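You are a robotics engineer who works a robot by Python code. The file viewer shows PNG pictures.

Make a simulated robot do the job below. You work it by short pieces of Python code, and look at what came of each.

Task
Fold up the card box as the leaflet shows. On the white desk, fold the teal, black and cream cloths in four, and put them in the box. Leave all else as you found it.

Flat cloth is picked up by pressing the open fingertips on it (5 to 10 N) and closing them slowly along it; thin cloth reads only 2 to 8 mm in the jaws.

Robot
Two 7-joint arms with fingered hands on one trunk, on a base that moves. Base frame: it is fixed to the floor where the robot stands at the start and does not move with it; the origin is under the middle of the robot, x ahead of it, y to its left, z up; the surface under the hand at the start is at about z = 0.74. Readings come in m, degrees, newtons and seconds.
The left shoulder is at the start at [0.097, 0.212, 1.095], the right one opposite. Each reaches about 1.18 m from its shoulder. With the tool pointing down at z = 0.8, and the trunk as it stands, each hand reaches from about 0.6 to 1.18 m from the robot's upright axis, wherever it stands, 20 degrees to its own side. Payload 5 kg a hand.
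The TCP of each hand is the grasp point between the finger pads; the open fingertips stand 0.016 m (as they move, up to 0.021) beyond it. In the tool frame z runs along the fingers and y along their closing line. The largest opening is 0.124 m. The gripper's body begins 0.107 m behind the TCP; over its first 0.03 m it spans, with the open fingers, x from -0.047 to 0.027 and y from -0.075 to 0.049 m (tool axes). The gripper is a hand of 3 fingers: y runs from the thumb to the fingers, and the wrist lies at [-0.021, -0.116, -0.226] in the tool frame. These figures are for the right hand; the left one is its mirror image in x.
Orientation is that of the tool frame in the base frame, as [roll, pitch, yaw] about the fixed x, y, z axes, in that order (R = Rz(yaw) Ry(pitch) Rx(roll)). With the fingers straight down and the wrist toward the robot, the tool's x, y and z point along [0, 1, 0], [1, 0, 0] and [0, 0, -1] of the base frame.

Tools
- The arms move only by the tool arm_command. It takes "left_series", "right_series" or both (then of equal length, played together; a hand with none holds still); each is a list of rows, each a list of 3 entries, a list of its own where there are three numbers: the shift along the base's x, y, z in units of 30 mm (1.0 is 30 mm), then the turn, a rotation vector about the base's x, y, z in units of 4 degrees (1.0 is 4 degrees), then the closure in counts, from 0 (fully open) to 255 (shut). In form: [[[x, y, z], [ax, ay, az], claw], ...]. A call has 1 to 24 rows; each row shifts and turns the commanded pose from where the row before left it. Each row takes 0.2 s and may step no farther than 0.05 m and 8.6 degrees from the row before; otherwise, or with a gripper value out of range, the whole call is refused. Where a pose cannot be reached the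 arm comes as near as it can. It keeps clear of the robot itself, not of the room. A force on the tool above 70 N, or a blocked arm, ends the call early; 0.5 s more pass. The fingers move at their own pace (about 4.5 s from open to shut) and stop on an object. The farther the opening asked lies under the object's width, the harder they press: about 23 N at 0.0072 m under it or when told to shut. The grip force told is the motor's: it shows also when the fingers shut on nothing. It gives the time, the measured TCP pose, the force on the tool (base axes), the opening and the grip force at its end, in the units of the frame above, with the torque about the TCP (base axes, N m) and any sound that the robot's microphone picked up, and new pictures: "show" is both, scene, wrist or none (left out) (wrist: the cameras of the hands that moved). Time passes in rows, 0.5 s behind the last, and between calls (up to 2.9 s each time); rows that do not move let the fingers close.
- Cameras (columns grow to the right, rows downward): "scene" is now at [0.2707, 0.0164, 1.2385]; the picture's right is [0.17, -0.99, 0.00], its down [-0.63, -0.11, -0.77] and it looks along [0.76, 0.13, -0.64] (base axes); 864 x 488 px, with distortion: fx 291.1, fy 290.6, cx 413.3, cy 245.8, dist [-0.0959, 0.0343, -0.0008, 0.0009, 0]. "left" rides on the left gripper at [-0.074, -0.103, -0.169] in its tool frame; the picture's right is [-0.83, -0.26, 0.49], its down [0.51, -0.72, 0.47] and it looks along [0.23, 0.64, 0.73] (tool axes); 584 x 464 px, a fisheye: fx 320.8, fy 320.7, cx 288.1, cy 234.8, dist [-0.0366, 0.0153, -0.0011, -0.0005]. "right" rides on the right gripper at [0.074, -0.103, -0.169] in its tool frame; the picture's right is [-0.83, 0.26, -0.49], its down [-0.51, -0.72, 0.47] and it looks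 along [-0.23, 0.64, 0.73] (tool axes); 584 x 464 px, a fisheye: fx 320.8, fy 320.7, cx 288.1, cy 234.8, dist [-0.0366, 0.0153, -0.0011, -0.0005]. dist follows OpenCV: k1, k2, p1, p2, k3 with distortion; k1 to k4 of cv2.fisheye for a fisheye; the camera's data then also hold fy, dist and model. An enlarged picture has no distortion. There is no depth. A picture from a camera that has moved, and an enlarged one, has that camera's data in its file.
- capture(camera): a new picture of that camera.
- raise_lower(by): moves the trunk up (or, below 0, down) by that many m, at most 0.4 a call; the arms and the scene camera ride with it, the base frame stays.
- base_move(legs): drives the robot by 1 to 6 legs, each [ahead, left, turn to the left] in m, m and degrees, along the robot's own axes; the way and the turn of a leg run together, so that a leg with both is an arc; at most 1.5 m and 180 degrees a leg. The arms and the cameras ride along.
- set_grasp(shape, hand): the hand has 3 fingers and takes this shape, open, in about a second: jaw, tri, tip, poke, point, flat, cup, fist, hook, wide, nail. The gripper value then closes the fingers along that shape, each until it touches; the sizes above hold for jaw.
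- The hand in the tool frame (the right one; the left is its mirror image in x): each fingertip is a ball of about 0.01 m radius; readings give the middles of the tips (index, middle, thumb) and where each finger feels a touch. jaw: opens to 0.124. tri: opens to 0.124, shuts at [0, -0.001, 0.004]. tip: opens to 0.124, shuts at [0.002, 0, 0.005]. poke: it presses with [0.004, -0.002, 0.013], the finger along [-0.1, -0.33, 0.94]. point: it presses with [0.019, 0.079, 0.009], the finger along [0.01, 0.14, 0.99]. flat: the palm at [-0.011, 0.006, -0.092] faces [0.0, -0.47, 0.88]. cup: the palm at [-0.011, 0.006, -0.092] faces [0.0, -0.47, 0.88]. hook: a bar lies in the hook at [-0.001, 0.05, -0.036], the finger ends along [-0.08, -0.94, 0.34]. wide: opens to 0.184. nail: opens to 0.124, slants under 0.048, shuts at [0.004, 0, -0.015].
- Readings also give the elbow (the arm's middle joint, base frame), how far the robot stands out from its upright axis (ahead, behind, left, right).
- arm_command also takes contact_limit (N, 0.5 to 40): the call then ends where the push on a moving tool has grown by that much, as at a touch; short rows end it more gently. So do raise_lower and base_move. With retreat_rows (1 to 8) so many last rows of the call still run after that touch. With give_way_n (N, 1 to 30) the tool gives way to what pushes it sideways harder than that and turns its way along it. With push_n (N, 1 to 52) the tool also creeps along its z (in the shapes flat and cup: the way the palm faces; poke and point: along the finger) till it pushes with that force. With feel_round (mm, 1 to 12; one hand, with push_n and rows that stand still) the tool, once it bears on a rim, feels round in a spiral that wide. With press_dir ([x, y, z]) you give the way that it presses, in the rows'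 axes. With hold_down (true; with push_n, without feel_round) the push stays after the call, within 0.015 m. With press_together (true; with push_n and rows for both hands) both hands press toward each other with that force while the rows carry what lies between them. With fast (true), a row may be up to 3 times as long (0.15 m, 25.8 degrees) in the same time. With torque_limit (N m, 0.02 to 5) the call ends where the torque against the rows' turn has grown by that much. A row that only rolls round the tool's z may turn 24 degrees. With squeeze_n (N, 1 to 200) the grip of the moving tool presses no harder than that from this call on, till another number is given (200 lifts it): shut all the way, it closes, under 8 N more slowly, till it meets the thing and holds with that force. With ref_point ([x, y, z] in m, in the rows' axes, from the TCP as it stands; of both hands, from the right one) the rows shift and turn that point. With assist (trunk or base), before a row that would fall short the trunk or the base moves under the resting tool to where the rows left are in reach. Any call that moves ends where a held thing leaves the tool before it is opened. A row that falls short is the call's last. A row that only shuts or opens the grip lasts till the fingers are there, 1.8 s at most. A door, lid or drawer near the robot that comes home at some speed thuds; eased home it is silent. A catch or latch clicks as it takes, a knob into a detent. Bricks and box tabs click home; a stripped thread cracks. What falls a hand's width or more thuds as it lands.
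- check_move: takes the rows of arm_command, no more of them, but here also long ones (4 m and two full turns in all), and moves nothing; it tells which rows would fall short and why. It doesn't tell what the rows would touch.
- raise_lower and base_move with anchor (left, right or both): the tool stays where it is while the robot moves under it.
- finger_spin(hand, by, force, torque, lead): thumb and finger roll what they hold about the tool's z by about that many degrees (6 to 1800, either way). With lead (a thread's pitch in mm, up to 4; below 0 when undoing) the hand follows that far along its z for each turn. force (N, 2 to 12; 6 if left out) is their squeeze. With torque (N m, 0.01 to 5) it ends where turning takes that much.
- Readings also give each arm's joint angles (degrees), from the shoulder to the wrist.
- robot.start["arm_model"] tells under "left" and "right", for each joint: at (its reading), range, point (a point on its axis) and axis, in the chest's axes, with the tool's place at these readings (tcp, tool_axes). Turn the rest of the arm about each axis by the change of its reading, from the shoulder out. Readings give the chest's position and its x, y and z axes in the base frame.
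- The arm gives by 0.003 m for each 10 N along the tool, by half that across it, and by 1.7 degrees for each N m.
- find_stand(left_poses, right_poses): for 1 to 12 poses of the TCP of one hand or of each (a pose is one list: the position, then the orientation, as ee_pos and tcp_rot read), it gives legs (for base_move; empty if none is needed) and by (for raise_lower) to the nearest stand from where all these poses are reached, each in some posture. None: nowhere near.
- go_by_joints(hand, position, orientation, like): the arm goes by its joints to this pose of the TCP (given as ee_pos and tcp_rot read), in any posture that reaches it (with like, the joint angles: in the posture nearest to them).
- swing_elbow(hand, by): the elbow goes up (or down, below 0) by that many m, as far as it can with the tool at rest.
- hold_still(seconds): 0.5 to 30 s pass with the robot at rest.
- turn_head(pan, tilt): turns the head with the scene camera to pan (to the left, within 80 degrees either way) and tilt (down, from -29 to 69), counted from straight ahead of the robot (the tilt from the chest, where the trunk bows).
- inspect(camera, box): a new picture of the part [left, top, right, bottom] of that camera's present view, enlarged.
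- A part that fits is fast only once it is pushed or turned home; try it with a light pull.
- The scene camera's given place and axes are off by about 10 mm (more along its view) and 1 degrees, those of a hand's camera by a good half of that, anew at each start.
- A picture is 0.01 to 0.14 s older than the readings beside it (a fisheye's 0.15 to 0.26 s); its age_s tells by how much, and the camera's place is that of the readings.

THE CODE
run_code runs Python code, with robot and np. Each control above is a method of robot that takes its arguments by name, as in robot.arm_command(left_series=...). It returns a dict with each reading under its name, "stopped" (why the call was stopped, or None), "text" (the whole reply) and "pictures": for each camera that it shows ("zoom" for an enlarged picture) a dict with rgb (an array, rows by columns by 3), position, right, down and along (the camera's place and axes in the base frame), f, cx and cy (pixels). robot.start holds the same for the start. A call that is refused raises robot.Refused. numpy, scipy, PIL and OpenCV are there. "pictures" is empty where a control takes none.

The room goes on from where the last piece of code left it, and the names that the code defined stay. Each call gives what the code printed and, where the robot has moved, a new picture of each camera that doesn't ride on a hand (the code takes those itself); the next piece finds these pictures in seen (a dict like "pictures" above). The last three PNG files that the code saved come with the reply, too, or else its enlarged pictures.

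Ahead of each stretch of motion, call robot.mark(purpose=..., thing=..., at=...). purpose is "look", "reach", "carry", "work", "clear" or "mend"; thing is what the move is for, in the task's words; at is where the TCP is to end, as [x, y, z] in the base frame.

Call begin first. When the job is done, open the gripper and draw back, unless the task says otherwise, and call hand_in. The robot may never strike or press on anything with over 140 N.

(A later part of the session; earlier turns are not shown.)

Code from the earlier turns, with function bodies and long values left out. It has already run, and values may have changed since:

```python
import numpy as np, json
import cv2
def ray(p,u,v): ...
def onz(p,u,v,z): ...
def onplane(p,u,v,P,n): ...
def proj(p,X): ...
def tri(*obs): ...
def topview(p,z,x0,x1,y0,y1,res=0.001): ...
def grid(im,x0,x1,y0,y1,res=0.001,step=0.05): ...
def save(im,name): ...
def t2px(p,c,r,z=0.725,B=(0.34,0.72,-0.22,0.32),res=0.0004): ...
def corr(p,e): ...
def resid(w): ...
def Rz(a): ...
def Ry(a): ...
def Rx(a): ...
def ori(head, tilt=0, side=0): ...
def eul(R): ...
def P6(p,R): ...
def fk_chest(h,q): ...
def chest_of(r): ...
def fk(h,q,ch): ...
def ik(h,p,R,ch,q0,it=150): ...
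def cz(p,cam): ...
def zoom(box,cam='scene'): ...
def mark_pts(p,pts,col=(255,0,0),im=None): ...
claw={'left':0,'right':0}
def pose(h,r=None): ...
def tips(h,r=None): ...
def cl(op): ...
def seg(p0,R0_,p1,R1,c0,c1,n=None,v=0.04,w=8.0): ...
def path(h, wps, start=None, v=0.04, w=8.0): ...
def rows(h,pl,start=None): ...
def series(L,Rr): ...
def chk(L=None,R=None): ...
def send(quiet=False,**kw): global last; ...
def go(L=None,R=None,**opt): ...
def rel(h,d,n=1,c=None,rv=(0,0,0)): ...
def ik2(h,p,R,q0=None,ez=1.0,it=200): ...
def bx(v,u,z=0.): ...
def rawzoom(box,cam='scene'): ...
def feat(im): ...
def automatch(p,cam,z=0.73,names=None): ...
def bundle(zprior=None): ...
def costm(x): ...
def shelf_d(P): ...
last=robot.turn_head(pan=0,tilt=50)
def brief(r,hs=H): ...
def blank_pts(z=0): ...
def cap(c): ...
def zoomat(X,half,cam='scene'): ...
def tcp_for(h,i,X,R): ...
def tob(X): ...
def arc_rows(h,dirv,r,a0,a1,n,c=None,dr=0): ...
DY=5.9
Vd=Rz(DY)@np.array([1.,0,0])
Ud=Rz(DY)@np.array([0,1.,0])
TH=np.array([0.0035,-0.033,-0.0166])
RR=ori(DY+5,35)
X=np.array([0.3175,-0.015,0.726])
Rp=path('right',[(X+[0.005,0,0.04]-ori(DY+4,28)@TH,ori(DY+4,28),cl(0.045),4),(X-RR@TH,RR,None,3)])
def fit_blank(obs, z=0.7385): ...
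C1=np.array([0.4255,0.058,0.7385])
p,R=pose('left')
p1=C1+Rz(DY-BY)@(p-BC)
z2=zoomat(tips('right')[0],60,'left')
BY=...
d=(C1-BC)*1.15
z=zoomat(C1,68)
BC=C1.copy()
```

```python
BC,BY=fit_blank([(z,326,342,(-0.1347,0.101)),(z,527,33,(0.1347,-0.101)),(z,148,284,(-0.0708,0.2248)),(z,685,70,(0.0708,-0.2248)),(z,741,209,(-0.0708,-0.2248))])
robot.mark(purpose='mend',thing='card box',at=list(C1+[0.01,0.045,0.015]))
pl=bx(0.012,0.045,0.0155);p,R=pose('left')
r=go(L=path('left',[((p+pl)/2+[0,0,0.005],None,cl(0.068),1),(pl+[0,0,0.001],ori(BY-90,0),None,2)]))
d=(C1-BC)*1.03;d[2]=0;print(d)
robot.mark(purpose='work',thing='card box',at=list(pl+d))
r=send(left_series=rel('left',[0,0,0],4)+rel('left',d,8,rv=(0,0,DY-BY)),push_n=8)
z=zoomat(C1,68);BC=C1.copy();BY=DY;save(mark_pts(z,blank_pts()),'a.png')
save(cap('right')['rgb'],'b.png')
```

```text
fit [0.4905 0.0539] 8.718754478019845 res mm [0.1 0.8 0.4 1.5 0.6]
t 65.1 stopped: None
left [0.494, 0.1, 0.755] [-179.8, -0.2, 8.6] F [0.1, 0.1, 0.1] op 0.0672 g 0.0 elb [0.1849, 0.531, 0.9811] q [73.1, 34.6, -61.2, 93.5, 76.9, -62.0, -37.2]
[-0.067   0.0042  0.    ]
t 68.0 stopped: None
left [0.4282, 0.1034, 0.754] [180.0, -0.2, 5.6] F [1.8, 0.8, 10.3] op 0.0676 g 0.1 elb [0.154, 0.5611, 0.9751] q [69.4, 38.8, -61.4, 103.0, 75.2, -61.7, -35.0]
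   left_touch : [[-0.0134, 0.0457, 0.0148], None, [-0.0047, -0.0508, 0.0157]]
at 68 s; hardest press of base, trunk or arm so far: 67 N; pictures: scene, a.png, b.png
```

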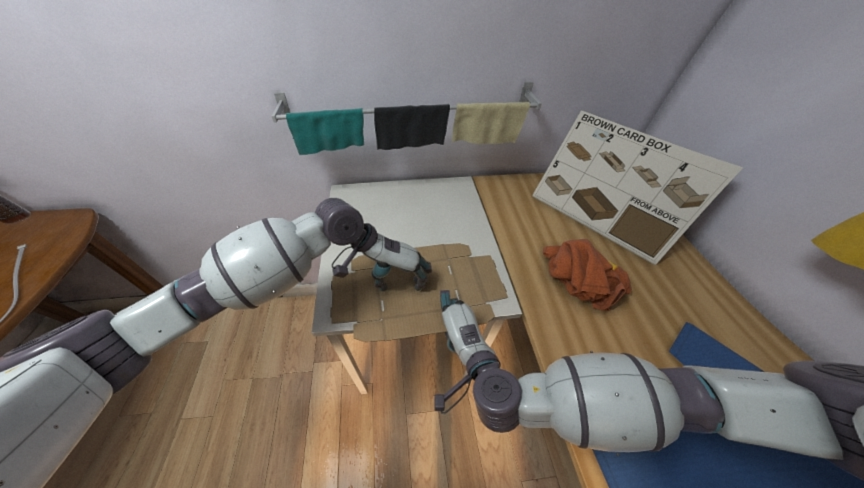

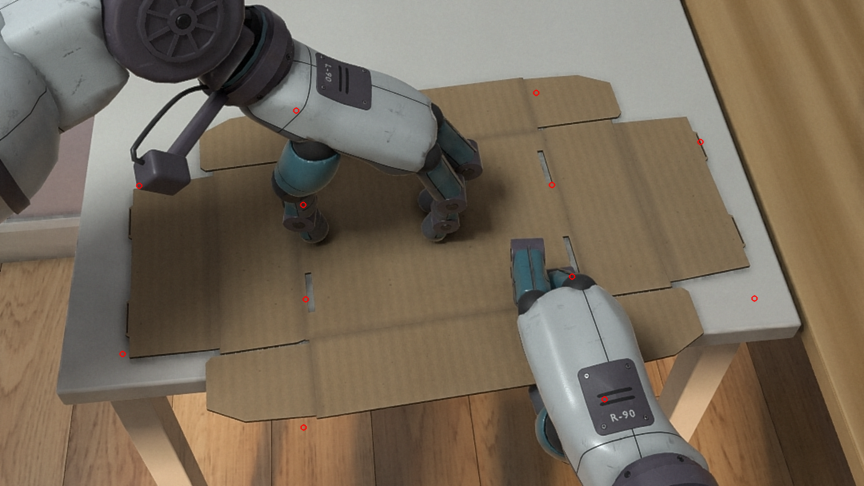

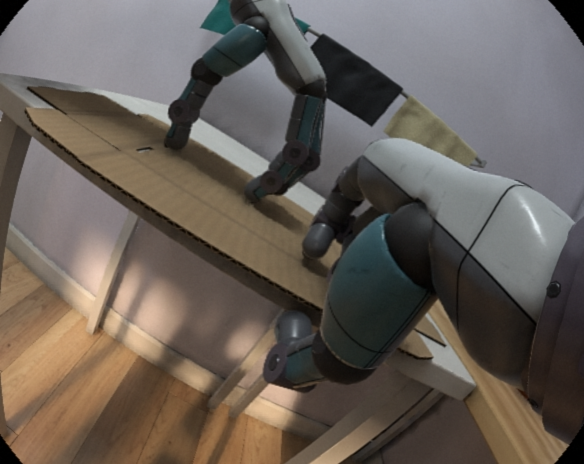

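```python
BC,BY=fit_blank([(z,317,417,(-0.1347,0.101)),(z,523,78,(0.1347,-0.101)),(z,129,357,(-0.0708,0.2248)),(z,686,117,(0.0708,-0.2248)),(z,749,266,(-0.0708,-0.2248))])
V=Rz(BY)@np.array([1.,0,0]);U=Rz(BY)@np.array([0,1.,0])
OFFR=np.array([0.006,-0.002,0.005])  # right arm's reckoning minus scene frame
print('thumb',tob(tips('right')[2]-OFFR))
rc=cap('right');save(mark_pts(rc,[bx(-0.1347,u)+OFFR for u in np.linspace(-0.1,0.1,11)]),'a.png')
r=send(left_series=rel('left',[0,0,0],4),push_n=14,hold_down=True)
def ballpos(phi,r,u,d=0.013,hinge=-0.076,s=1):
    a=np.radians(phi);return bx(s*(hinge-r*np.cos(a)-d*np.sin(a)),u,r*np.sin(a)-d*np.cos(a))
u0=tob(tips('right')[2]-OFFR)[1];RR=pose('right')[1];t=tips('right')[2]
W=[(t+V*0.008-RR@TH,RR,None,1)]+[(ballpos(ph,rr,u0)+OFFR-RR@TH,RR,None,1) for ph,rr in [(3,0.05),(10,0.048),(18,0.045),(27,0.043),(36,0.042),(45,0.042)]]
print([np.round(tob(w[0]+RR@TH-OFFR),3) for w in W])
robot.mark(purpose='work',thing='card box near long wall',at=list(W[-1][0]))
r=go(R=path('right',W+[(None,None,None,2)]))
z=zoomat(BC,68);save(mark_pts(z,blank_pts()),'b.png')
save(np.hstack([cap('left')['rgb'],cap('right')['rgb']]),'c.png')
```

```text
fit [0.4369 0.0588] 9.54090621773464 res mm [0.6 0.8 0.5 0.4 0.1]
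thumb [-0.1357 -0.0507 -0.0174]
t 69.3 stopped: None
left [0.4279, 0.1035, 0.754] [180.0, -0.2, 5.8] F [0.8, 0.4, 15.2] op 0.0687 g 0.1 elb [0.154, 0.5611, 0.9751] q [69.4, 38.8, -61.4, 103.1, 75.1, -61.6, -34.9]
   left_mean force : [1.36, 0.03, 12.76]
   left_still pressing with : 14
   left_touch : [[-0.0132, 0.0473, 0.0162], None, [-0.005, -0.0508, 0.0161]]
   right_mean force : [-0.07, 0.04, 0.15]
[array([-0.128, -0.051, -0.017]), array([-0.127, -0.051, -0.01 ]), array([-0.126, -0.051, -0.004]), array([-0.123, -0.051,  0.002]), array([-0.12 , -0.051,  0.008]), array([-0.118, -0.051,  0.014]), array([-0.115, -0.051,  0.021])]
t 71.4 stopped: None
right [0.374, -0.0101, 0.7672] [144.7, 0.2, 101.0] F [-3.6, -2.4, -5.4] op 0.0451 g 0.0 elb [0.093, -0.492, 1.0128] q [69.9, 51.9, -96.4, 128.2, -35.9, -70.4, 97.9]
   left_mean force : [3.47, 0.91, 13.96]
   left_still pressing with : 14
   left_touch : [[-0.0126, 0.0471, 0.0155], None, [-0.0042, -0.0512, 0.0163]]
   right_mean force : [-3.55, -2.56, -5.49]
   right_touch : [None, None, [0.0029, -0.0251, -0.0195]]
at 71 s; hardest press of base, trunk or arm so far: 67 N; pictures: scene, a.png, b.png, c.png
```

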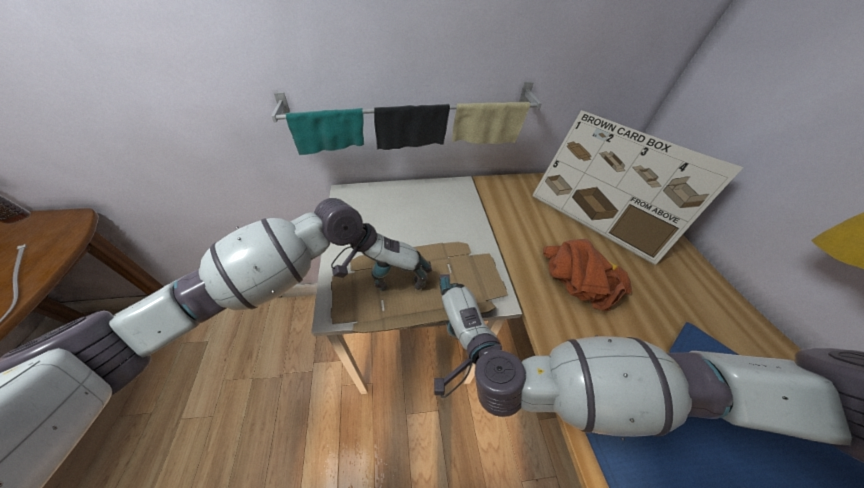

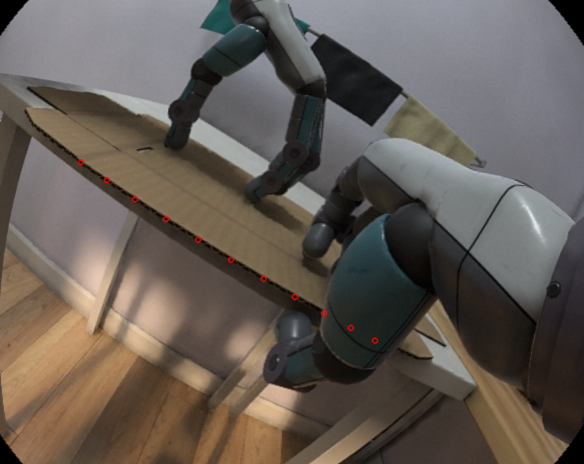

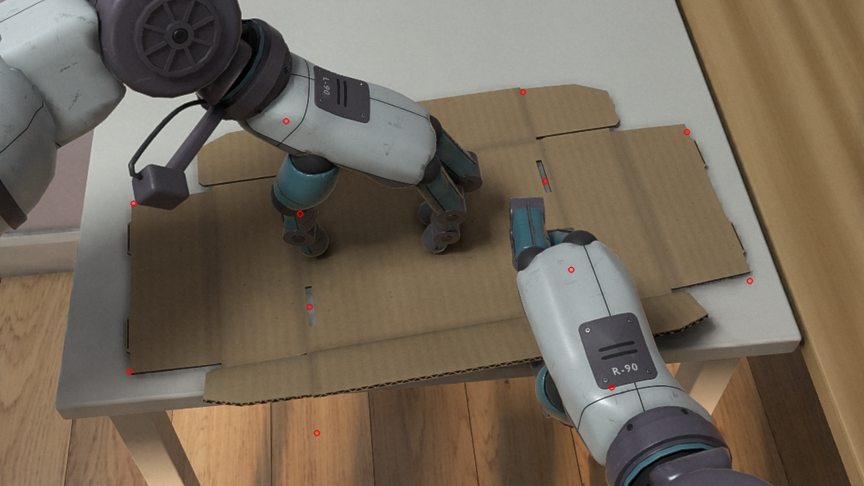

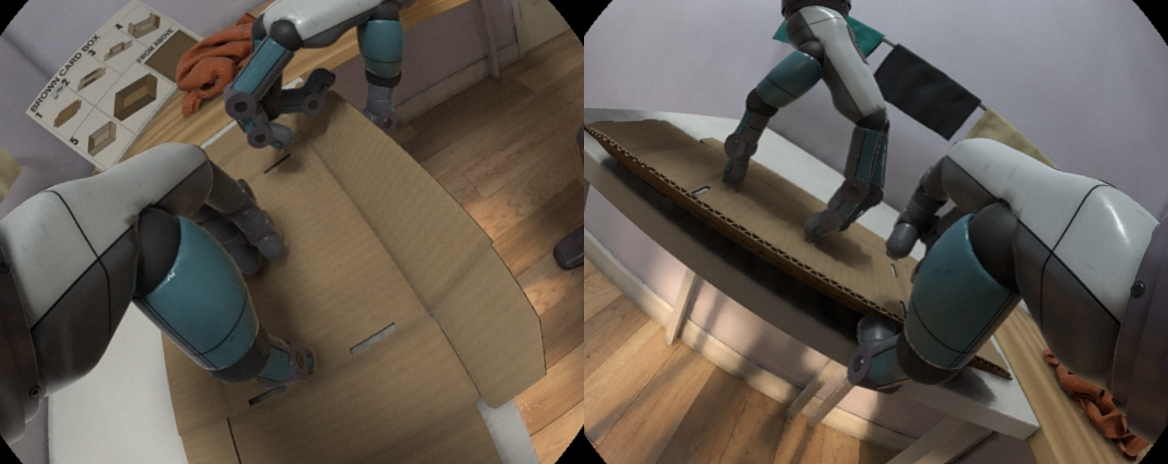

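```python
r=send(left_series=rel('left',[0,0,0],4),push_n=26,hold_down=True)
BC,BY=fit_blank([(z,520,87,(0.1347,-0.101)),(z,131,373,(-0.0708,0.2248)),(z,685,124,(0.0708,-0.2248)),(z,750,272,(-0.0708,-0.2248))])
V=Rz(BY)@np.array([1.,0,0]);U=Rz(BY)@np.array([0,1.,0])
print('thumb',tob(tips('right')[2]-OFFR),last['right_fingertips'])
u0=tob(tips('right')[2]-OFFR)[1]
W=[(ballpos(ph,rr,u0)+OFFR-RR@TH,RR,None,1) for ph,rr in [(52,0.043),(60,0.044),(68,0.045),(76,0.046),(84,0.046)]]
robot.mark(purpose='work',thing='card box near long wall',at=list(W[-1][0]))
r=go(R=path('right',W+[(None,None,None,2)]))
print('thumb',tob(tips('right')[2]-OFFR),last['right_fingertips'])
z=zoomat(BC,68);save(mark_pts(z,blank_pts()),'b.png')
save(np.hstack([cap('left')['rgb'],cap('right')['rgb']]),'c.png')
```

```text
t 72.7 stopped: None
left [0.4286, 0.1026, 0.7542] [-180.0, -0.2, 6.1] F [1.8, 1.2, 26.7] op 0.0691 g 0.0 elb [0.1539, 0.5599, 0.9739] q [69.4, 38.7, -61.3, 102.9, 75.0, -61.6, -34.6]
   left_mean force : [2.41, 1.33, 24.01]
   left_still pressing with : 26
   left_touch : [[-0.0138, 0.0457, 0.0158], None, [-0.0054, -0.0513, 0.0156]]
   right_mean force : [-2.02, -2.13, -6.34]
   right_touch : [None, None, [0.0035, -0.0247, -0.019]]
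fit [0.4402 0.0577] 10.606561689240246 res mm [0.4 1.6 1.4 0.5]
thumb [-0.12   -0.0492  0.0168] [[0.0026, 0.0316, -0.0151], [-0.0128, -0.0036, -0.0579], [0.0025, -0.0343, -0.0159]]
t 74.3 stopped: None
right [0.3983, -0.0046, 0.7964] [144.9, 0.1, 100.9] F [-4.7, -0.6, -2.0] op 0.0451 g 0.0 elb [0.109, -0.4902, 1.025] q [73.3, 51.6, -94.9, 128.9, -30.6, -69.9, 95.8]
   left_mean force : [2.84, 1.8, 25.0]
   left_still pressing with : 26
   left_touch : [[-0.0131, 0.0473, 0.016], [0.0103, 0.0421, 0.0162], [-0.0045, -0.0511, 0.0153]]
   right_mean force : [-4.77, -0.88, -2.25]
   right_touch : [None, None, [-0.0023, -0.0251, -0.0057]]
thumb [-0.0952 -0.048   0.0483] [[0.0026, 0.0316, -0.0151], [-0.0128, -0.0036, -0.0579], [0.0027, -0.0329, -0.0175]]
at 74 s; hardest press of base, trunk or arm so far: 67 N; pictures: scene, b.png, c.png
```

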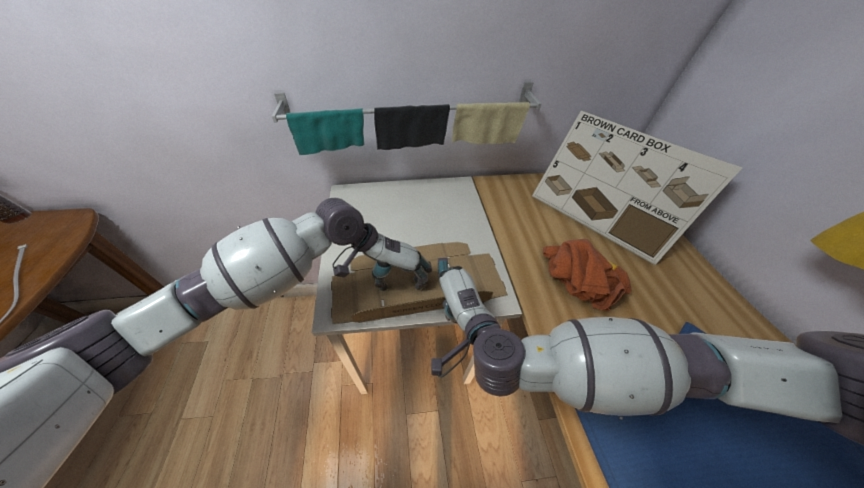

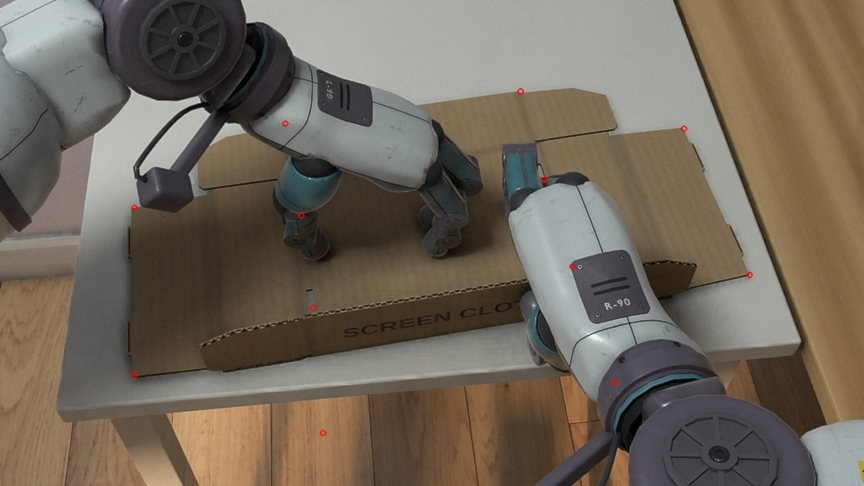

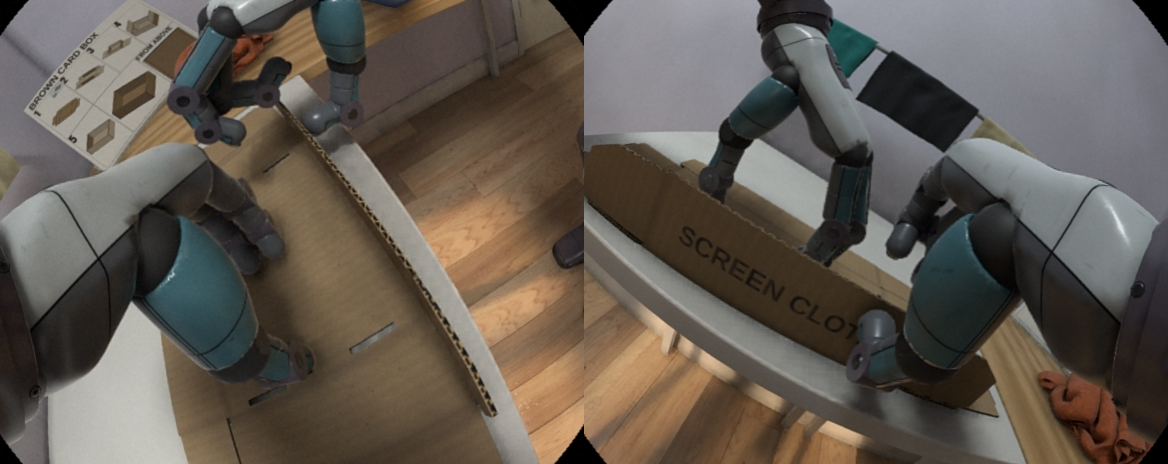

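```python
def wire(phiN=0,phiF=0,ears=(0,0,0,0),endL=(0,0,0),endR=(0,0,0)):
    Ls=[[bx(-.076,-.1015),bx(-.076,.1015),bx(.076,.1015),bx(.076,-.1015),bx(-.076,-.1015)]];k=0
    for s,ph in((-1,phiN),(1,phiF)):
        a=np.radians(ph);e=np.array([s*np.cos(a),0,np.sin(a)]);n=np.array([-s*np.sin(a),0,np.cos(a)]);h=np.array([s*.076,0,0])
        Ls.append([bx(*(h+e*r+[0,u,0])) for r,u in((0,.101),(.0585,.101),(.0585,-.101),(0,-.101))])
        for t in(1,-1):
            b=np.radians(ears[k]);k+=1;d=np.array([0,t,0])*np.cos(b)+n*np.sin(b)
            Ls.append([bx(*(h+[0,t*.101,0]+e*r+d*l)) for r,l in((.057,0),(.054,.045),(.042,.069),(.008,.069),(.004,.065),(.003,0))])
    for t,an in((1,endL),(-1,endR)):
        P=np.array([t*.1025,0]);pts=[P];a=0
        for L,da in zip((.059,.008,.055),an):
            a+=np.radians(da);P=P+L*np.array([t*np.cos(a),np.sin(a)]);pts.append(P)
        ws=(.076,.076,.073,.0708)
        Ls.append([bx(w,*p) for w,p in zip(ws,pts)]+[bx(-w,*p) for w,p in list(zip(ws,pts))[::-1]]);Ls.append([bx(.076,*pts[1]),bx(-.076,*pts[1])])
    return Ls
def draw(p,Ls,off=0,col=(255,40,40),im=None):
    im=p['rgb'].copy() if im is None else im
    for L in Ls:
        L=np.array(L)+off;Q=np.concatenate([np.linspace(L[i],L[i+1],8) for i in range(len(L)-1)])
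        uv=proj(p,Q)
        if np.all(np.abs(uv)<8000): cv2.polylines(im,[np.int32(uv*8)],False,col,1,cv2.LINE_AA,3)
    return im
def wall_angle(p,u,v,s,off=0):
    # pixel on the wall's top edge -> angle
    best=min(np.arange(0,170,0.25),key=lambda ph:np.min(np.linalg.norm(proj(p,[bx(s*(.076+.0585*np.cos(np.radians(ph))),uu,.0585*np.sin(np.radians(ph)))+off for uu in np.linspace(-.101,.101,200)])-[u,v],axis=1)))
    return best
print(wall_angle(z,400,300,-1))
W=[(ballpos(ph,rr,u0)+OFFR-RR@TH,RR,None,1) for ph,rr in [(94,0.045),(104,0.044),(114,0.043),(122,0.042)]]
r=go(R=path('right',W+[(None,None,None,2)]))
z=zoomat(BC,68);save(draw(z,wire(118)),'a.png')
r=go(R=path('right',[(ballpos(95,0.044,u0)+OFFR-RR@TH,RR,None,2),(ballpos(70,0.045,u0)+OFFR-RR@TH,RR,None,2),(None,None,None,2)]))
z2=zoomat(BC,68);save(draw(z2,wire(90)),'b.png')
save(np.hstack([draw(cap('left'),wire(90)),draw(cap('right'),wire(90),OFFR)]),'c.png')
```

```text
87.75
t 75.9 stopped: None
right [0.4286, -0.0008, 0.7933] [144.9, 0.1, 100.9] F [-3.1, 0.1, 2.5] op 0.0449 g 0.0 elb [0.1201, -0.482, 1.0239] q [74.1, 50.1, -93.1, 125.4, -28.6, -67.5, 95.4]
   left_mean force : [2.2, 0.85, 25.36]
   left_still pressing with : 26
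   left_touch : [[-0.0135, 0.0473, 0.0162], [0.0103, 0.0422, 0.0151], [-0.0046, -0.0514, 0.017]]
   right_mean force : [-3.7, 0.32, 1.67]
   right_touch : [None, None, [-0.0033, -0.0247, -0.0062]]
t 77.4 stopped: None
right [0.3905, -0.009, 0.7846] [145.3, 0.5, 101.0] F [-1.1, -0.2, -0.9] op 0.0458 g 0.1 elb [0.1009, -0.492, 1.0201] q [71.8, 51.9, -94.7, 128.6, -31.8, -69.8, 95.7]
   left_mean force : [1.58, 1.38, 24.92]
   left_still pressing with : 26
   left_touch : [[-0.0134, 0.0471, 0.0167], [0.0098, 0.0419, 0.0155], [-0.0048, -0.0508, 0.0154]]
   right_mean force : [-0.89, -0.32, -0.03]
   right_touch : [None, None, [-0.0014, -0.0261, -0.0073]]
at 77 s; hardest press of base, trunk or arm so far: 67 N; pictures: scene, a.png, b.png, c.png
```

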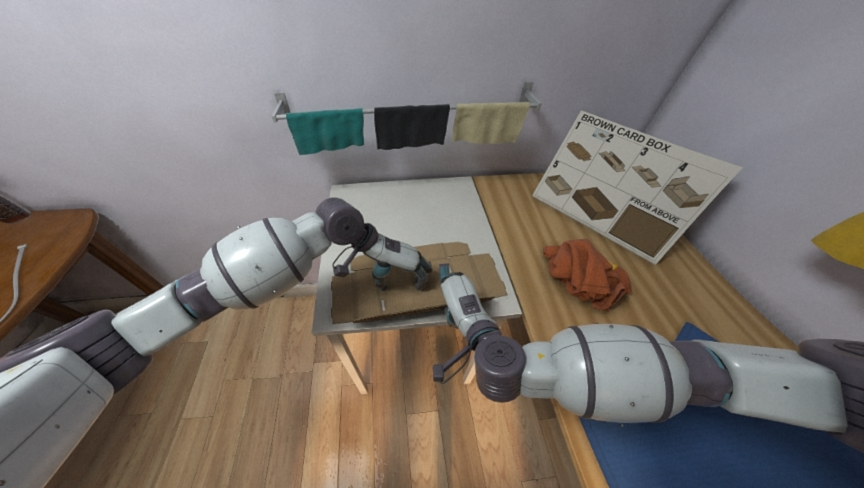

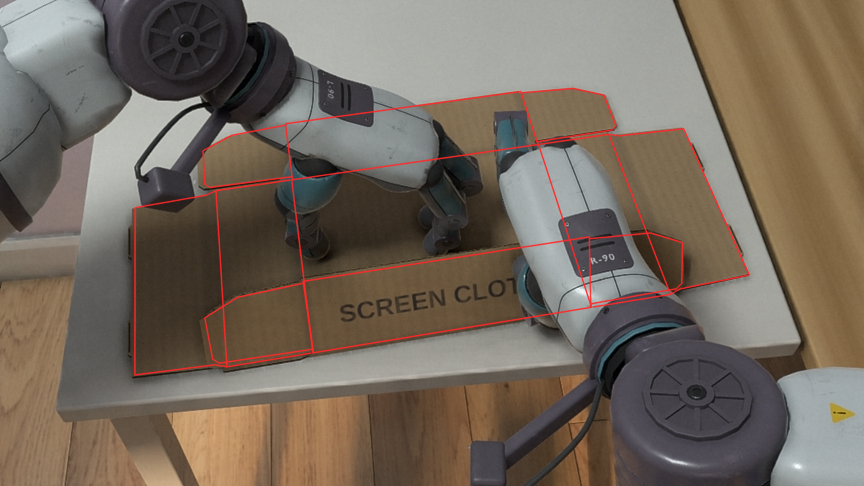

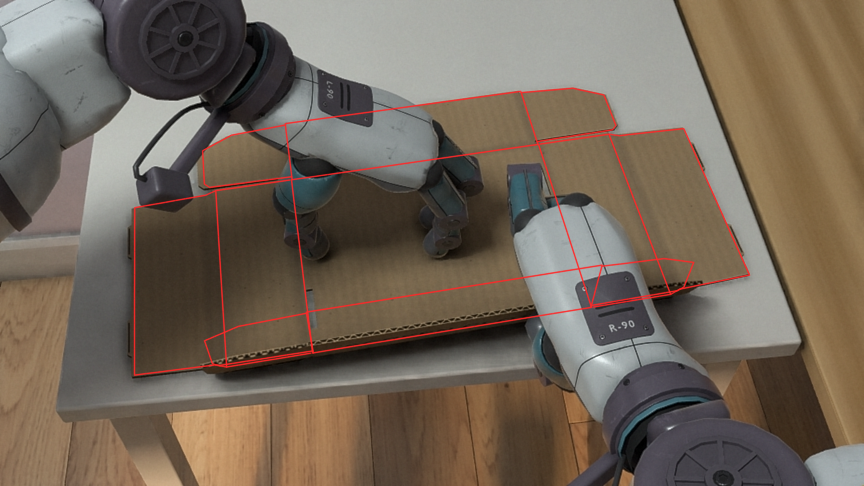

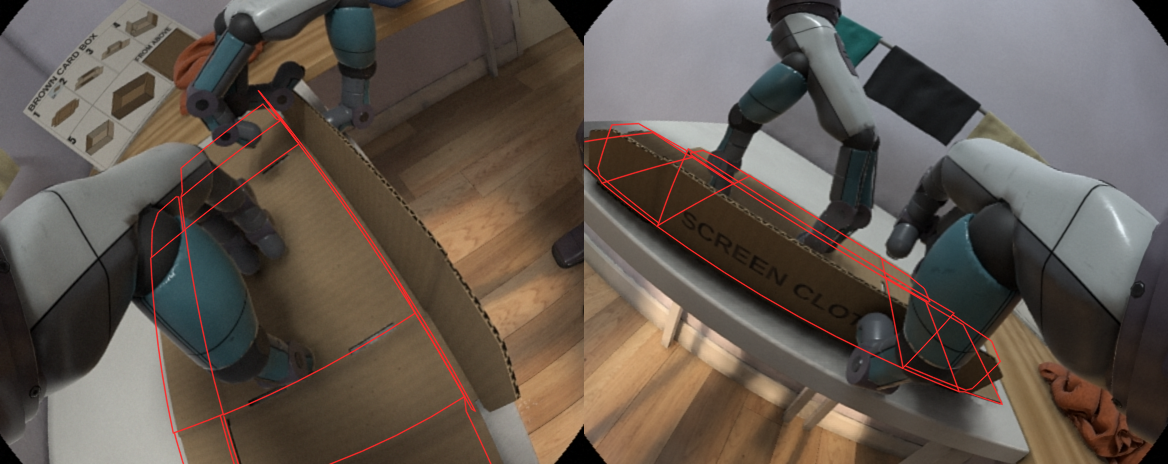

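```python
print(wall_angle(z2,400,330,-1))
u0=-0.058
r=go(R=path('right',[(ballpos(46,0.045,u0)+OFFR-RR@TH,RR,None,2)]))
z=zoomat(BC,68);save(draw(z,wire(55)),'a.png')
pl=bx(0.04,0.047,0.0165);p,R=pose('left')
robot.mark(purpose='reach',thing='card box floor',at=list(pl))
r=go(L=path('left',[(p+[0,0,0.012],None,None,1),(pl+[0,0,0.006],ori(BY-90,0),None,2),(pl,None,None,1)]))
r=send(left_series=rel('left',[0,0,0],6),push_n=24,hold_down=True)
z=zoomat(BC,68);save(draw(z,wire(55)),'b.png')
```

```text
68.0
t 78.4 stopped: None
right [0.3798, -0.0189, 0.7714] [144.9, 0.1, 100.9] F [-0.2, -0.2, 0.5] op 0.0449 g 0.1 elb [0.091, -0.499, 1.0212] q [70.5, 53.0, -96.1, 128.2, -35.0, -69.2, 98.3]
   left_still pressing with : 26
   left_touch : [[-0.0122, 0.047, 0.0164], [0.0098, 0.0432, 0.0164], [-0.0056, -0.0513, 0.015]]
t 79.7 stopped: None
left [0.4679, 0.1104, 0.7534] [-179.8, 0.1, 10.5] F [-5.3, -1.2, 23.2] op 0.0683 g 0.0 elb [0.1649, 0.5491, 0.9749] q [70.5, 37.0, -60.1, 97.8, 74.8, -61.4, -33.7]
   left_touch : [[-0.015, 0.0454, 0.0155], [0.0113, 0.042, 0.0165], [-0.007, -0.0521, 0.0154]]
t 81.4 stopped: None
left [0.4688, 0.111, 0.7533] [-179.9, 0.0, 11.0] F [-4.1, 0.7, 22.8] op 0.0689 g 0.1 elb [0.164, 0.5492, 0.975] q [70.3, 37.1, -60.0, 98.0, 74.4, -61.2, -33.3]
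   left_mean force : [-5.94, -0.22, 23.77]
   left_still pressing with : 24
   left_touch : [[-0.0132, 0.0476, 0.0156], [0.0108, 0.0412, 0.0162], [-0.0044, -0.0507, 0.015]]
   right_mean force : [-0.1, -0.06, 0.29]
at 81 s; hardest press of base, trunk or arm so far: 67 N; pictures: scene, a.png, b.png
```

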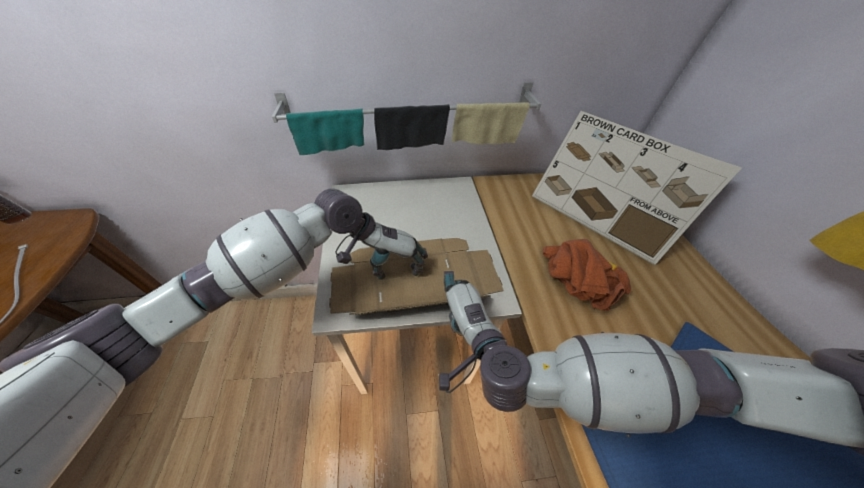

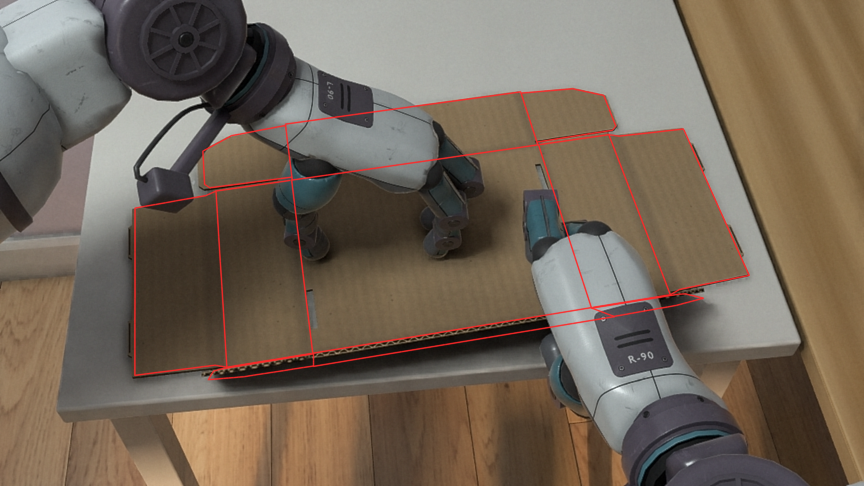

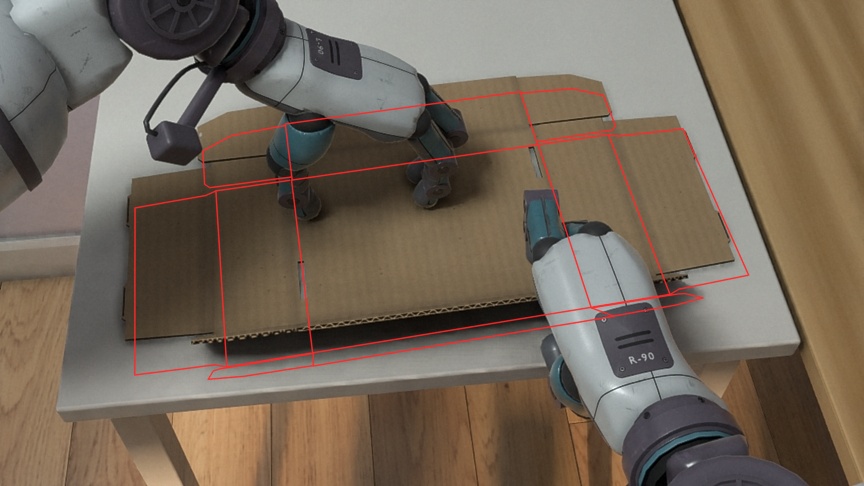

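```python
def setbox(obs,z=0.7385):
    global BC,BY,V,U
    BC,BY=fit_blank(obs,z);V=Rz(BY)@np.array([1.,0,0]);U=Rz(BY)@np.array([0,1.,0])
setbox([(z,515,76,(0.1347,-0.101)),(z,132,179,(0.0708,0.2248)),(z,125,339,(-0.0708,0.2248)),(z,677,116,(0.0708,-0.2248)),(z,733,261,(-0.0708,-0.2248))])
print(tob(tips('right')[2]-OFFR),[tob(t) for t in tips('left')])
RR=ori(BY+3,30);u0=-0.062
W=[(ballpos(ph,rr,u0)+OFFR-RR@TH,RR,None,1) for ph,rr in [(58,0.045),(76,0.045),(92,0.045),(106,0.044),(118,0.043),(130,0.043),(141,0.043),(150,0.043),(156,0.043)]]
chk(R=path('right',W))
robot.mark(purpose='work',thing='card box near long wall',at=list(W[-1][0]))
r=go(R=path('right',W+[(None,None,None,3)]))
print(tob(tips('right')[2]-OFFR))
z=zoomat(BC,68);save(draw(z,wire(152)),'a.png')
save(np.hstack([draw(cap('left'),wire(152)),draw(cap('right'),wire(152),OFFR)]),'c.png')
```

```text
fit [0.4601 0.0655] 8.691491295412284 res mm [0.5 0.3 0.1 1.4 0.7]
[-0.134  -0.0678  0.0232] [array([ 0.01  , -0.0016,  0.0098]), array([0.0322, 0.0007, 0.0103]), array([0.0148, 0.0891, 0.0121])]
9 rows: every row is in reach
right fingertips at the last pose, as now bent (base frame): [[0.491, 0.007, 0.803], [0.443, -0.019, 0.822], [0.435, -0.004, 0.772]]
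t 84.3 stopped: None
right [0.4677, -0.0008, 0.7826] [150.2, 0.0, 101.7] F [-9.4, -4.7, 16.2] op 0.0449 g 0.1 elb [0.1419, -0.473, 1.0379] q [78.2, 48.6, -92.4, 120.5, -18.1, -62.4, 92.5]
   left_mean force : [4.08, 2.64, 23.97]
   left_still pressing with : 24
   left_touch : [[-0.0137, 0.0449, 0.0166], None, [-0.0038, -0.0518, 0.0154]]
   right_mean force : [-10.55, -4.47, 13.68]
   right_touch : [None, None, [-0.0035, -0.0241, -0.0069]]
[-0.0443 -0.0638  0.0384]
at 84 s; hardest press of base, trunk or arm so far: 67 N; pictures: scene, a.png, c.png
```

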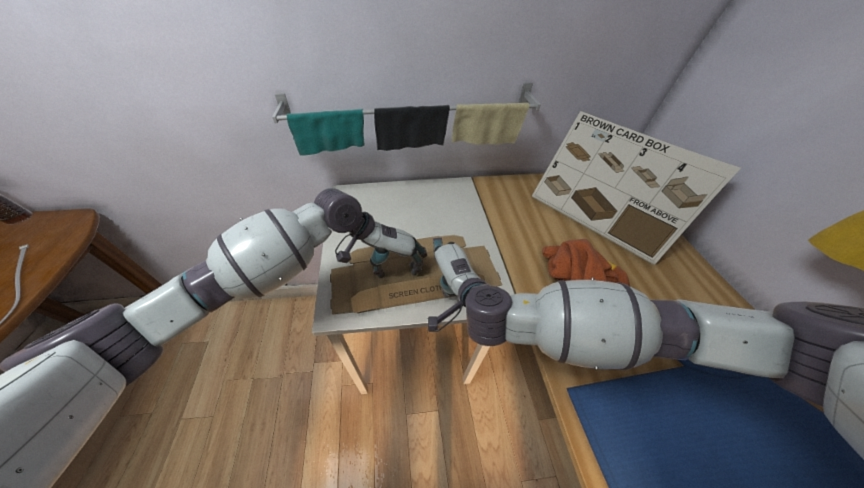

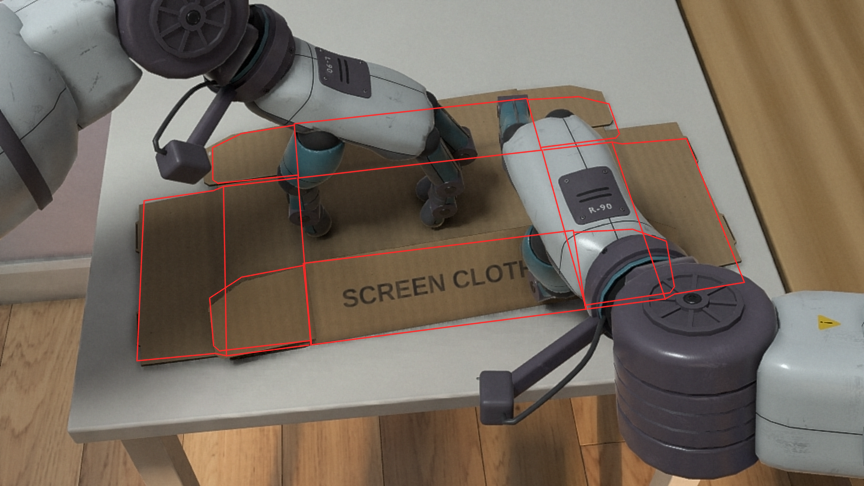

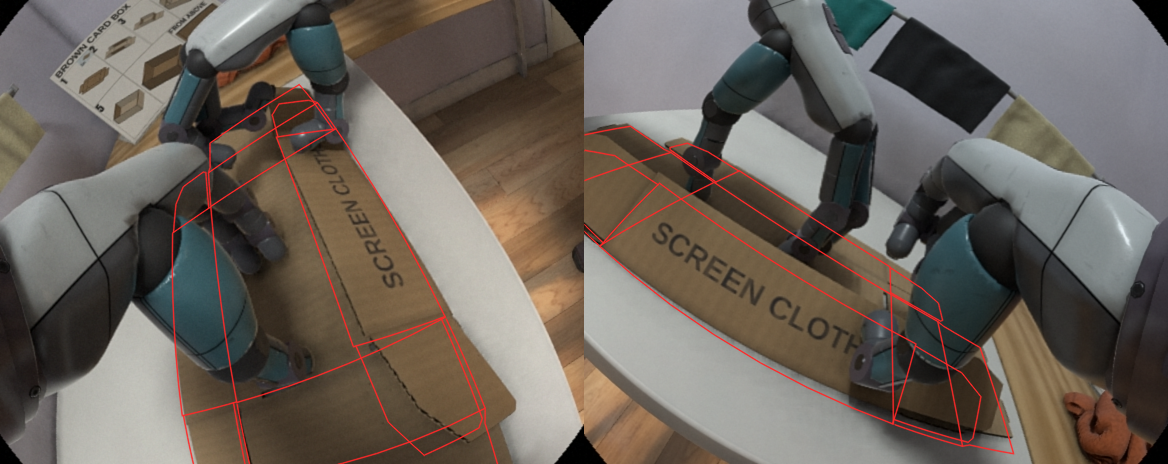

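```python
setbox([(z,139,202,(0.0708,0.2248)),(z,140,365,(-0.0708,0.2248)),(z,678,123,(0.0708,-0.2248)),(z,741,262,(-0.0708,-0.2248))])
print(wall_angle(z,400,250,-1),wall_angle(z,310,263,-1))
W=[(ballpos(ph,rr,u0)+OFFR-RR@TH,RR,None,1) for ph,rr in [(128,0.044),(110,0.045),(92,0.045),(76,0.045),(62,0.045)]]
robot.mark(purpose='clear',thing='card box near long wall',at=list(W[-1][0]))
r=go(R=path('right',W+[(None,None,None,2)]))
print(tob(tips('right')[2]-OFFR))
z=zoomat(BC,68);save(draw(z,wire(80)),'a.png')
save(np.hstack([draw(cap('left'),wire(80)),draw(cap('right'),wire(80),OFFR)]),'c.png')
```

```text
fit [0.4674 0.0663] 11.19099039992972 res mm [1.6 1.7 1.1 0.4]
124.5 127.0
t 86.8 stopped: None
right [0.4199, -0.0123, 0.7713] [149.8, -0.1, 101.7] F [-0.1, -0.1, 0.2] op 0.0449 g 0.1 elb [0.1151, -0.4891, 1.0321] q [74.5, 51.4, -93.7, 124.9, -23.8, -64.9, 94.4]
   left_mean force : [1.86, 3.52, 24.15]
   left_still pressing with : 24
   left_touch : [[-0.0135, 0.0457, 0.0163], [0.0091, 0.0425, 0.0169], [-0.0052, -0.0492, 0.0153]]
   right_mean force : [-0.12, -0.07, 0.2]
[-0.1053 -0.0623  0.0247]
at 87 s; hardest press of base, trunk or arm so far: 67 N; pictures: scene, a.png, c.png
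```

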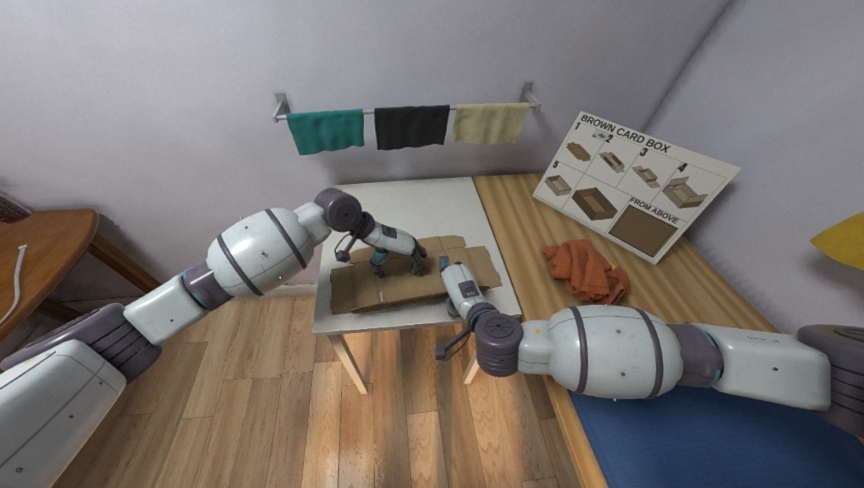

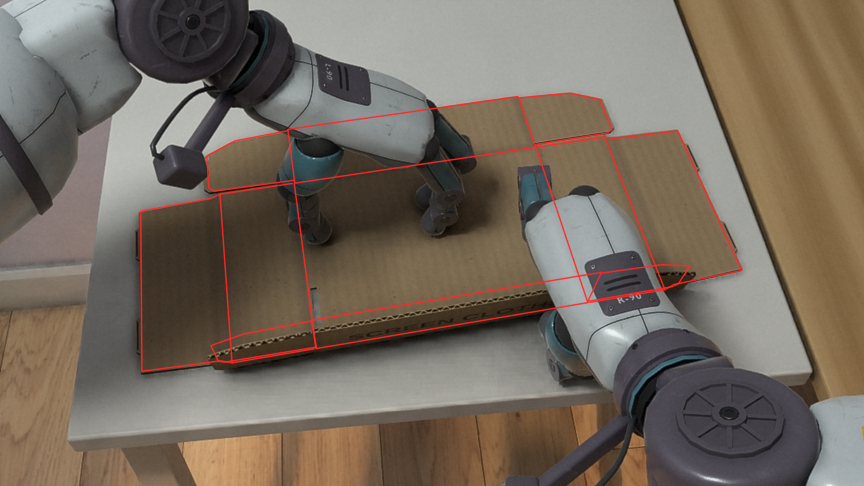

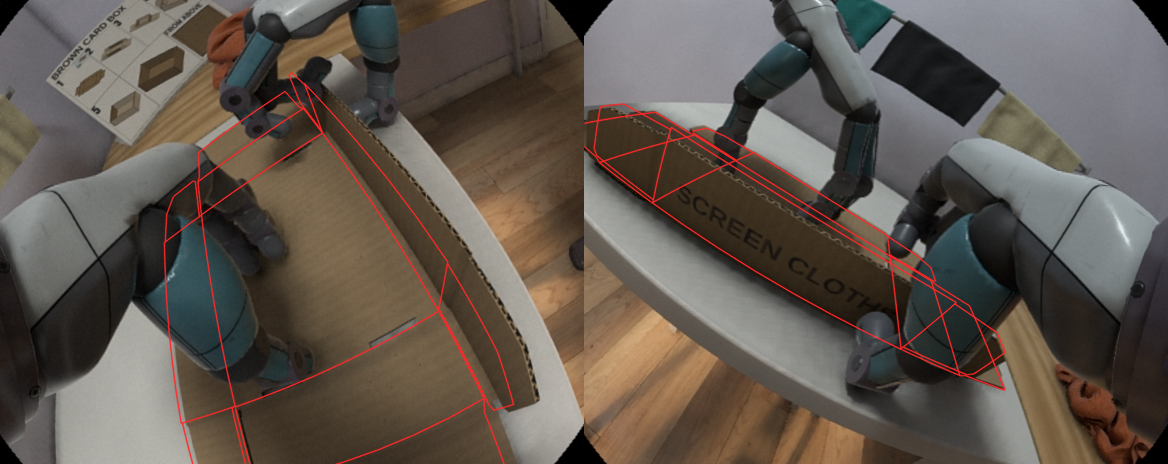

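```python
print(wall_angle(z,400,315,-1))
CORN=np.array([0.304,0.313,0.7365])
def dk(v,u,z=0.): return CORN+Vd*v+Ud*u+[0,0,z]
pl,Rl=pose('left');pr,Rr=pose('right')
Lp=path('left',[(pl+[0,0,0.035],None,None,1),(pl+[0,0.03,0.075],ori(-82,5),None,1),(pl+[0,0.1,0.11],ori(-84,15),cl(0.06),2),(dk(0.13,0.07,0.115),ori(DY-90,38),None,5)])
RR=ori(BY,20)
Rp=path('right',[(pr+[-0.005,0,0.035],None,None,2),(bx(-0.107,-0.03,0.095)+OFFR,RR,None,3)])
chk(Lp,Rp)
robot.mark(purpose='reach',thing='card box near long wall',at=list(Rp[-1][0]))
r=go(Lp,Rp)
last=robot.set_grasp(shape='jaw',hand='right');claw['right']=0
z=zoomat(BC,68);save(draw(z,wire(70)),'a.png')
save(np.hstack([draw(cap('left'),wire(70)),draw(cap('right'),wire(70),OFFR)]),'c.png')
```

```text
73.5
9 rows: every row is in reach
left fingertips at the last pose, as now bent (base frame): [[0.419, 0.359, 0.862], [0.444, 0.361, 0.862], [0.421, 0.43, 0.809]]
right fingertips at the last pose, as now bent (base frame): [[0.398, 0.022, 0.863], [0.353, -0.003, 0.89], [0.336, 0.01, 0.842]]
t 89.8 stopped: None
left [0.4247, 0.3956, 0.8388] [142.1, 0.3, 6.1] F [-0.7, 0.1, 0.3] op 0.0592 g 0.1 elb [-0.0132, 0.6839, 1.0081] q [44.6, 58.2, -26.6, 87.5, 136.1, -71.6, -90.9]
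right [0.3749, 0.0141, 0.8383] [159.9, 0.3, 101.3] F [-0.2, -0.2, 0.0] op 0.0449 g 0.0 elb [0.148, -0.4799, 1.0581] q [81.6, 49.8, -92.1, 135.8, -3.1, -76.7, 85.2]
at 91 s; hardest press of base, trunk or arm so far: 67 N; pictures: scene, a.png, c.png
```

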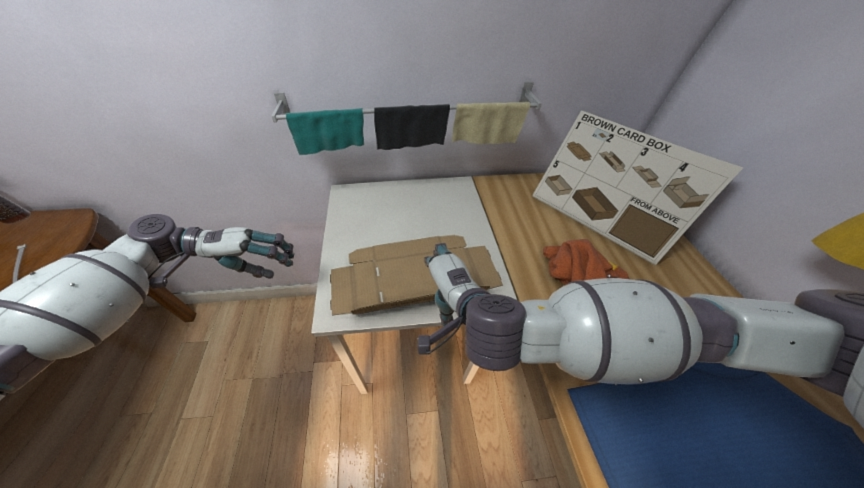

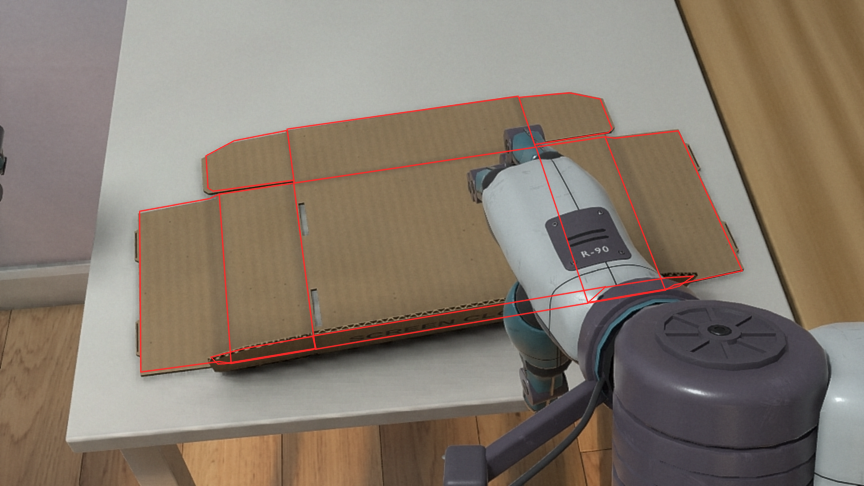

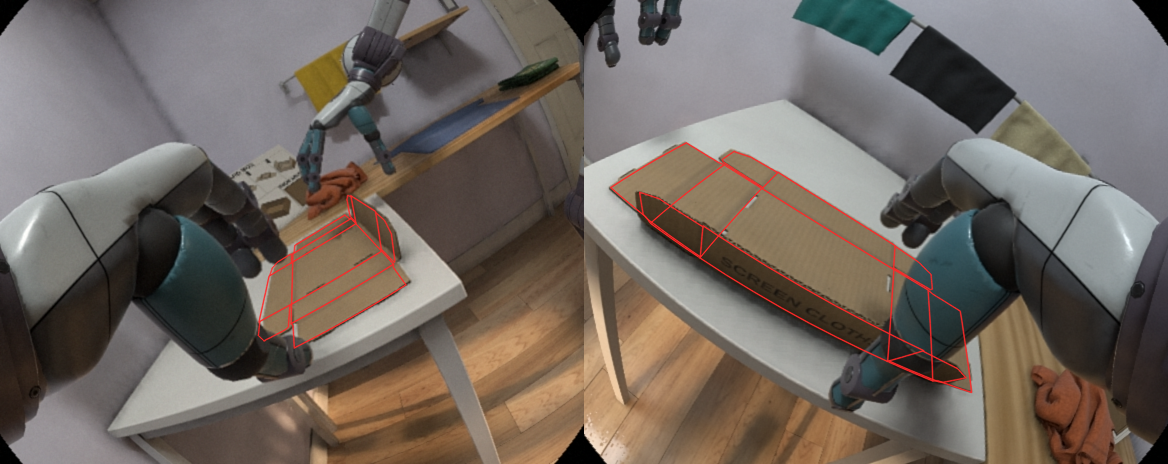

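```python
RR=ori(BY,18);G=bx(-0.0885,-0.015,0.034)+OFFR
robot.mark(purpose='reach',thing='card box near long wall',at=list(G))
r=go(R=path('right',[(G-RR[:,2]*0.045,RR,cl(0.06),2),(G,RR,cl(0.035),3)]))
r=send(right_series=rel('right',[0,0,0],1,255),squeeze_n=6)
r=send(right_series=rel('right',[0,0,0],3,255)) if last['right_opening']>0.008 else r
z=zoomat(BC,68);save(draw(z,wire(72)),'a.png')
z2=zoomat(G,60,'left');save(z2['rgb'],'b.png')
C2=dk(0.172,-0.094,0.002);Y2=DY+90;print(C2)
p,R=pose('right');dR=Rz(Y2-BY)
def carry_path(h,C0,C1_,ang,n,lift=0.004):
    p,R=pose(h);out=[]
    for k in range(1,n+1):
        t=k/n;s=t*t*(3-2*t)*0.5+t*0.5;Q=Rz(ang*s)
        out.append((C0+(C1_-C0)*s+Q@(p-C0)+[0,0,lift*min(1,k/1.0,(n-k)/1.0)],Q@R,claw[h]))
    return out
Rp=carry_path('right',BC,C2,Y2-BY,14);chk(R=Rp);print(Rp[-1][0],ik2('right',Rp[-1][0],Rp[-1][1],last['right_joint angles']))
```

```text
t 92.4 stopped: None
right [0.3885, 0.033, 0.7765] [162.3, -0.2, 101.0] F [-0.2, -0.2, 0.4] op 0.0485 g 5.8 elb [0.158, -0.4561, 1.0301] q [79.1, 45.7, -93.6, 128.3, -4.5, -73.7, 86.9]
t 94.5 stopped: None
right [0.3888, 0.0328, 0.7771] [162.2, -0.2, 101.0] F [-0.1, -0.2, 0.1] op 0.0006 g 6.4 elb [0.1581, -0.4561, 1.031] q [79.1, 45.8, -93.6, 128.4, -4.5, -73.7, 86.9]
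   left_mean force : [-0.57, 0.12, 0.52]
   right_mean force : [-0.03, -0.06, 0.25]
   right_touch : [[0.0086, -0.0008, 0.0053], [-0.0152, -0.0006, 0.0045], [0.0001, -0.004, 0.0028]]
[0.4848 0.2372 0.7385]
14 rows: every row is in reach
right fingertips at the last pose, as now bent (base frame): [[0.501, 0.163, 0.775], [0.524, 0.166, 0.775], [0.512, 0.144, 0.77]]
[0.5109 0.1559 0.7771] (array([ 80.9963,  27.7583, -70.8695,  80.792 , -72.4667,  53.4534, 114.9449]), np.float64(0.0), 51, array([ 0.2382, -0.3304,  1.0052]), array([ 0.5507, -0.0203,  0.9563]))
at 94 s; hardest press of base, trunk or arm so far: 67 N; pictures: scene, a.png, b.png
```

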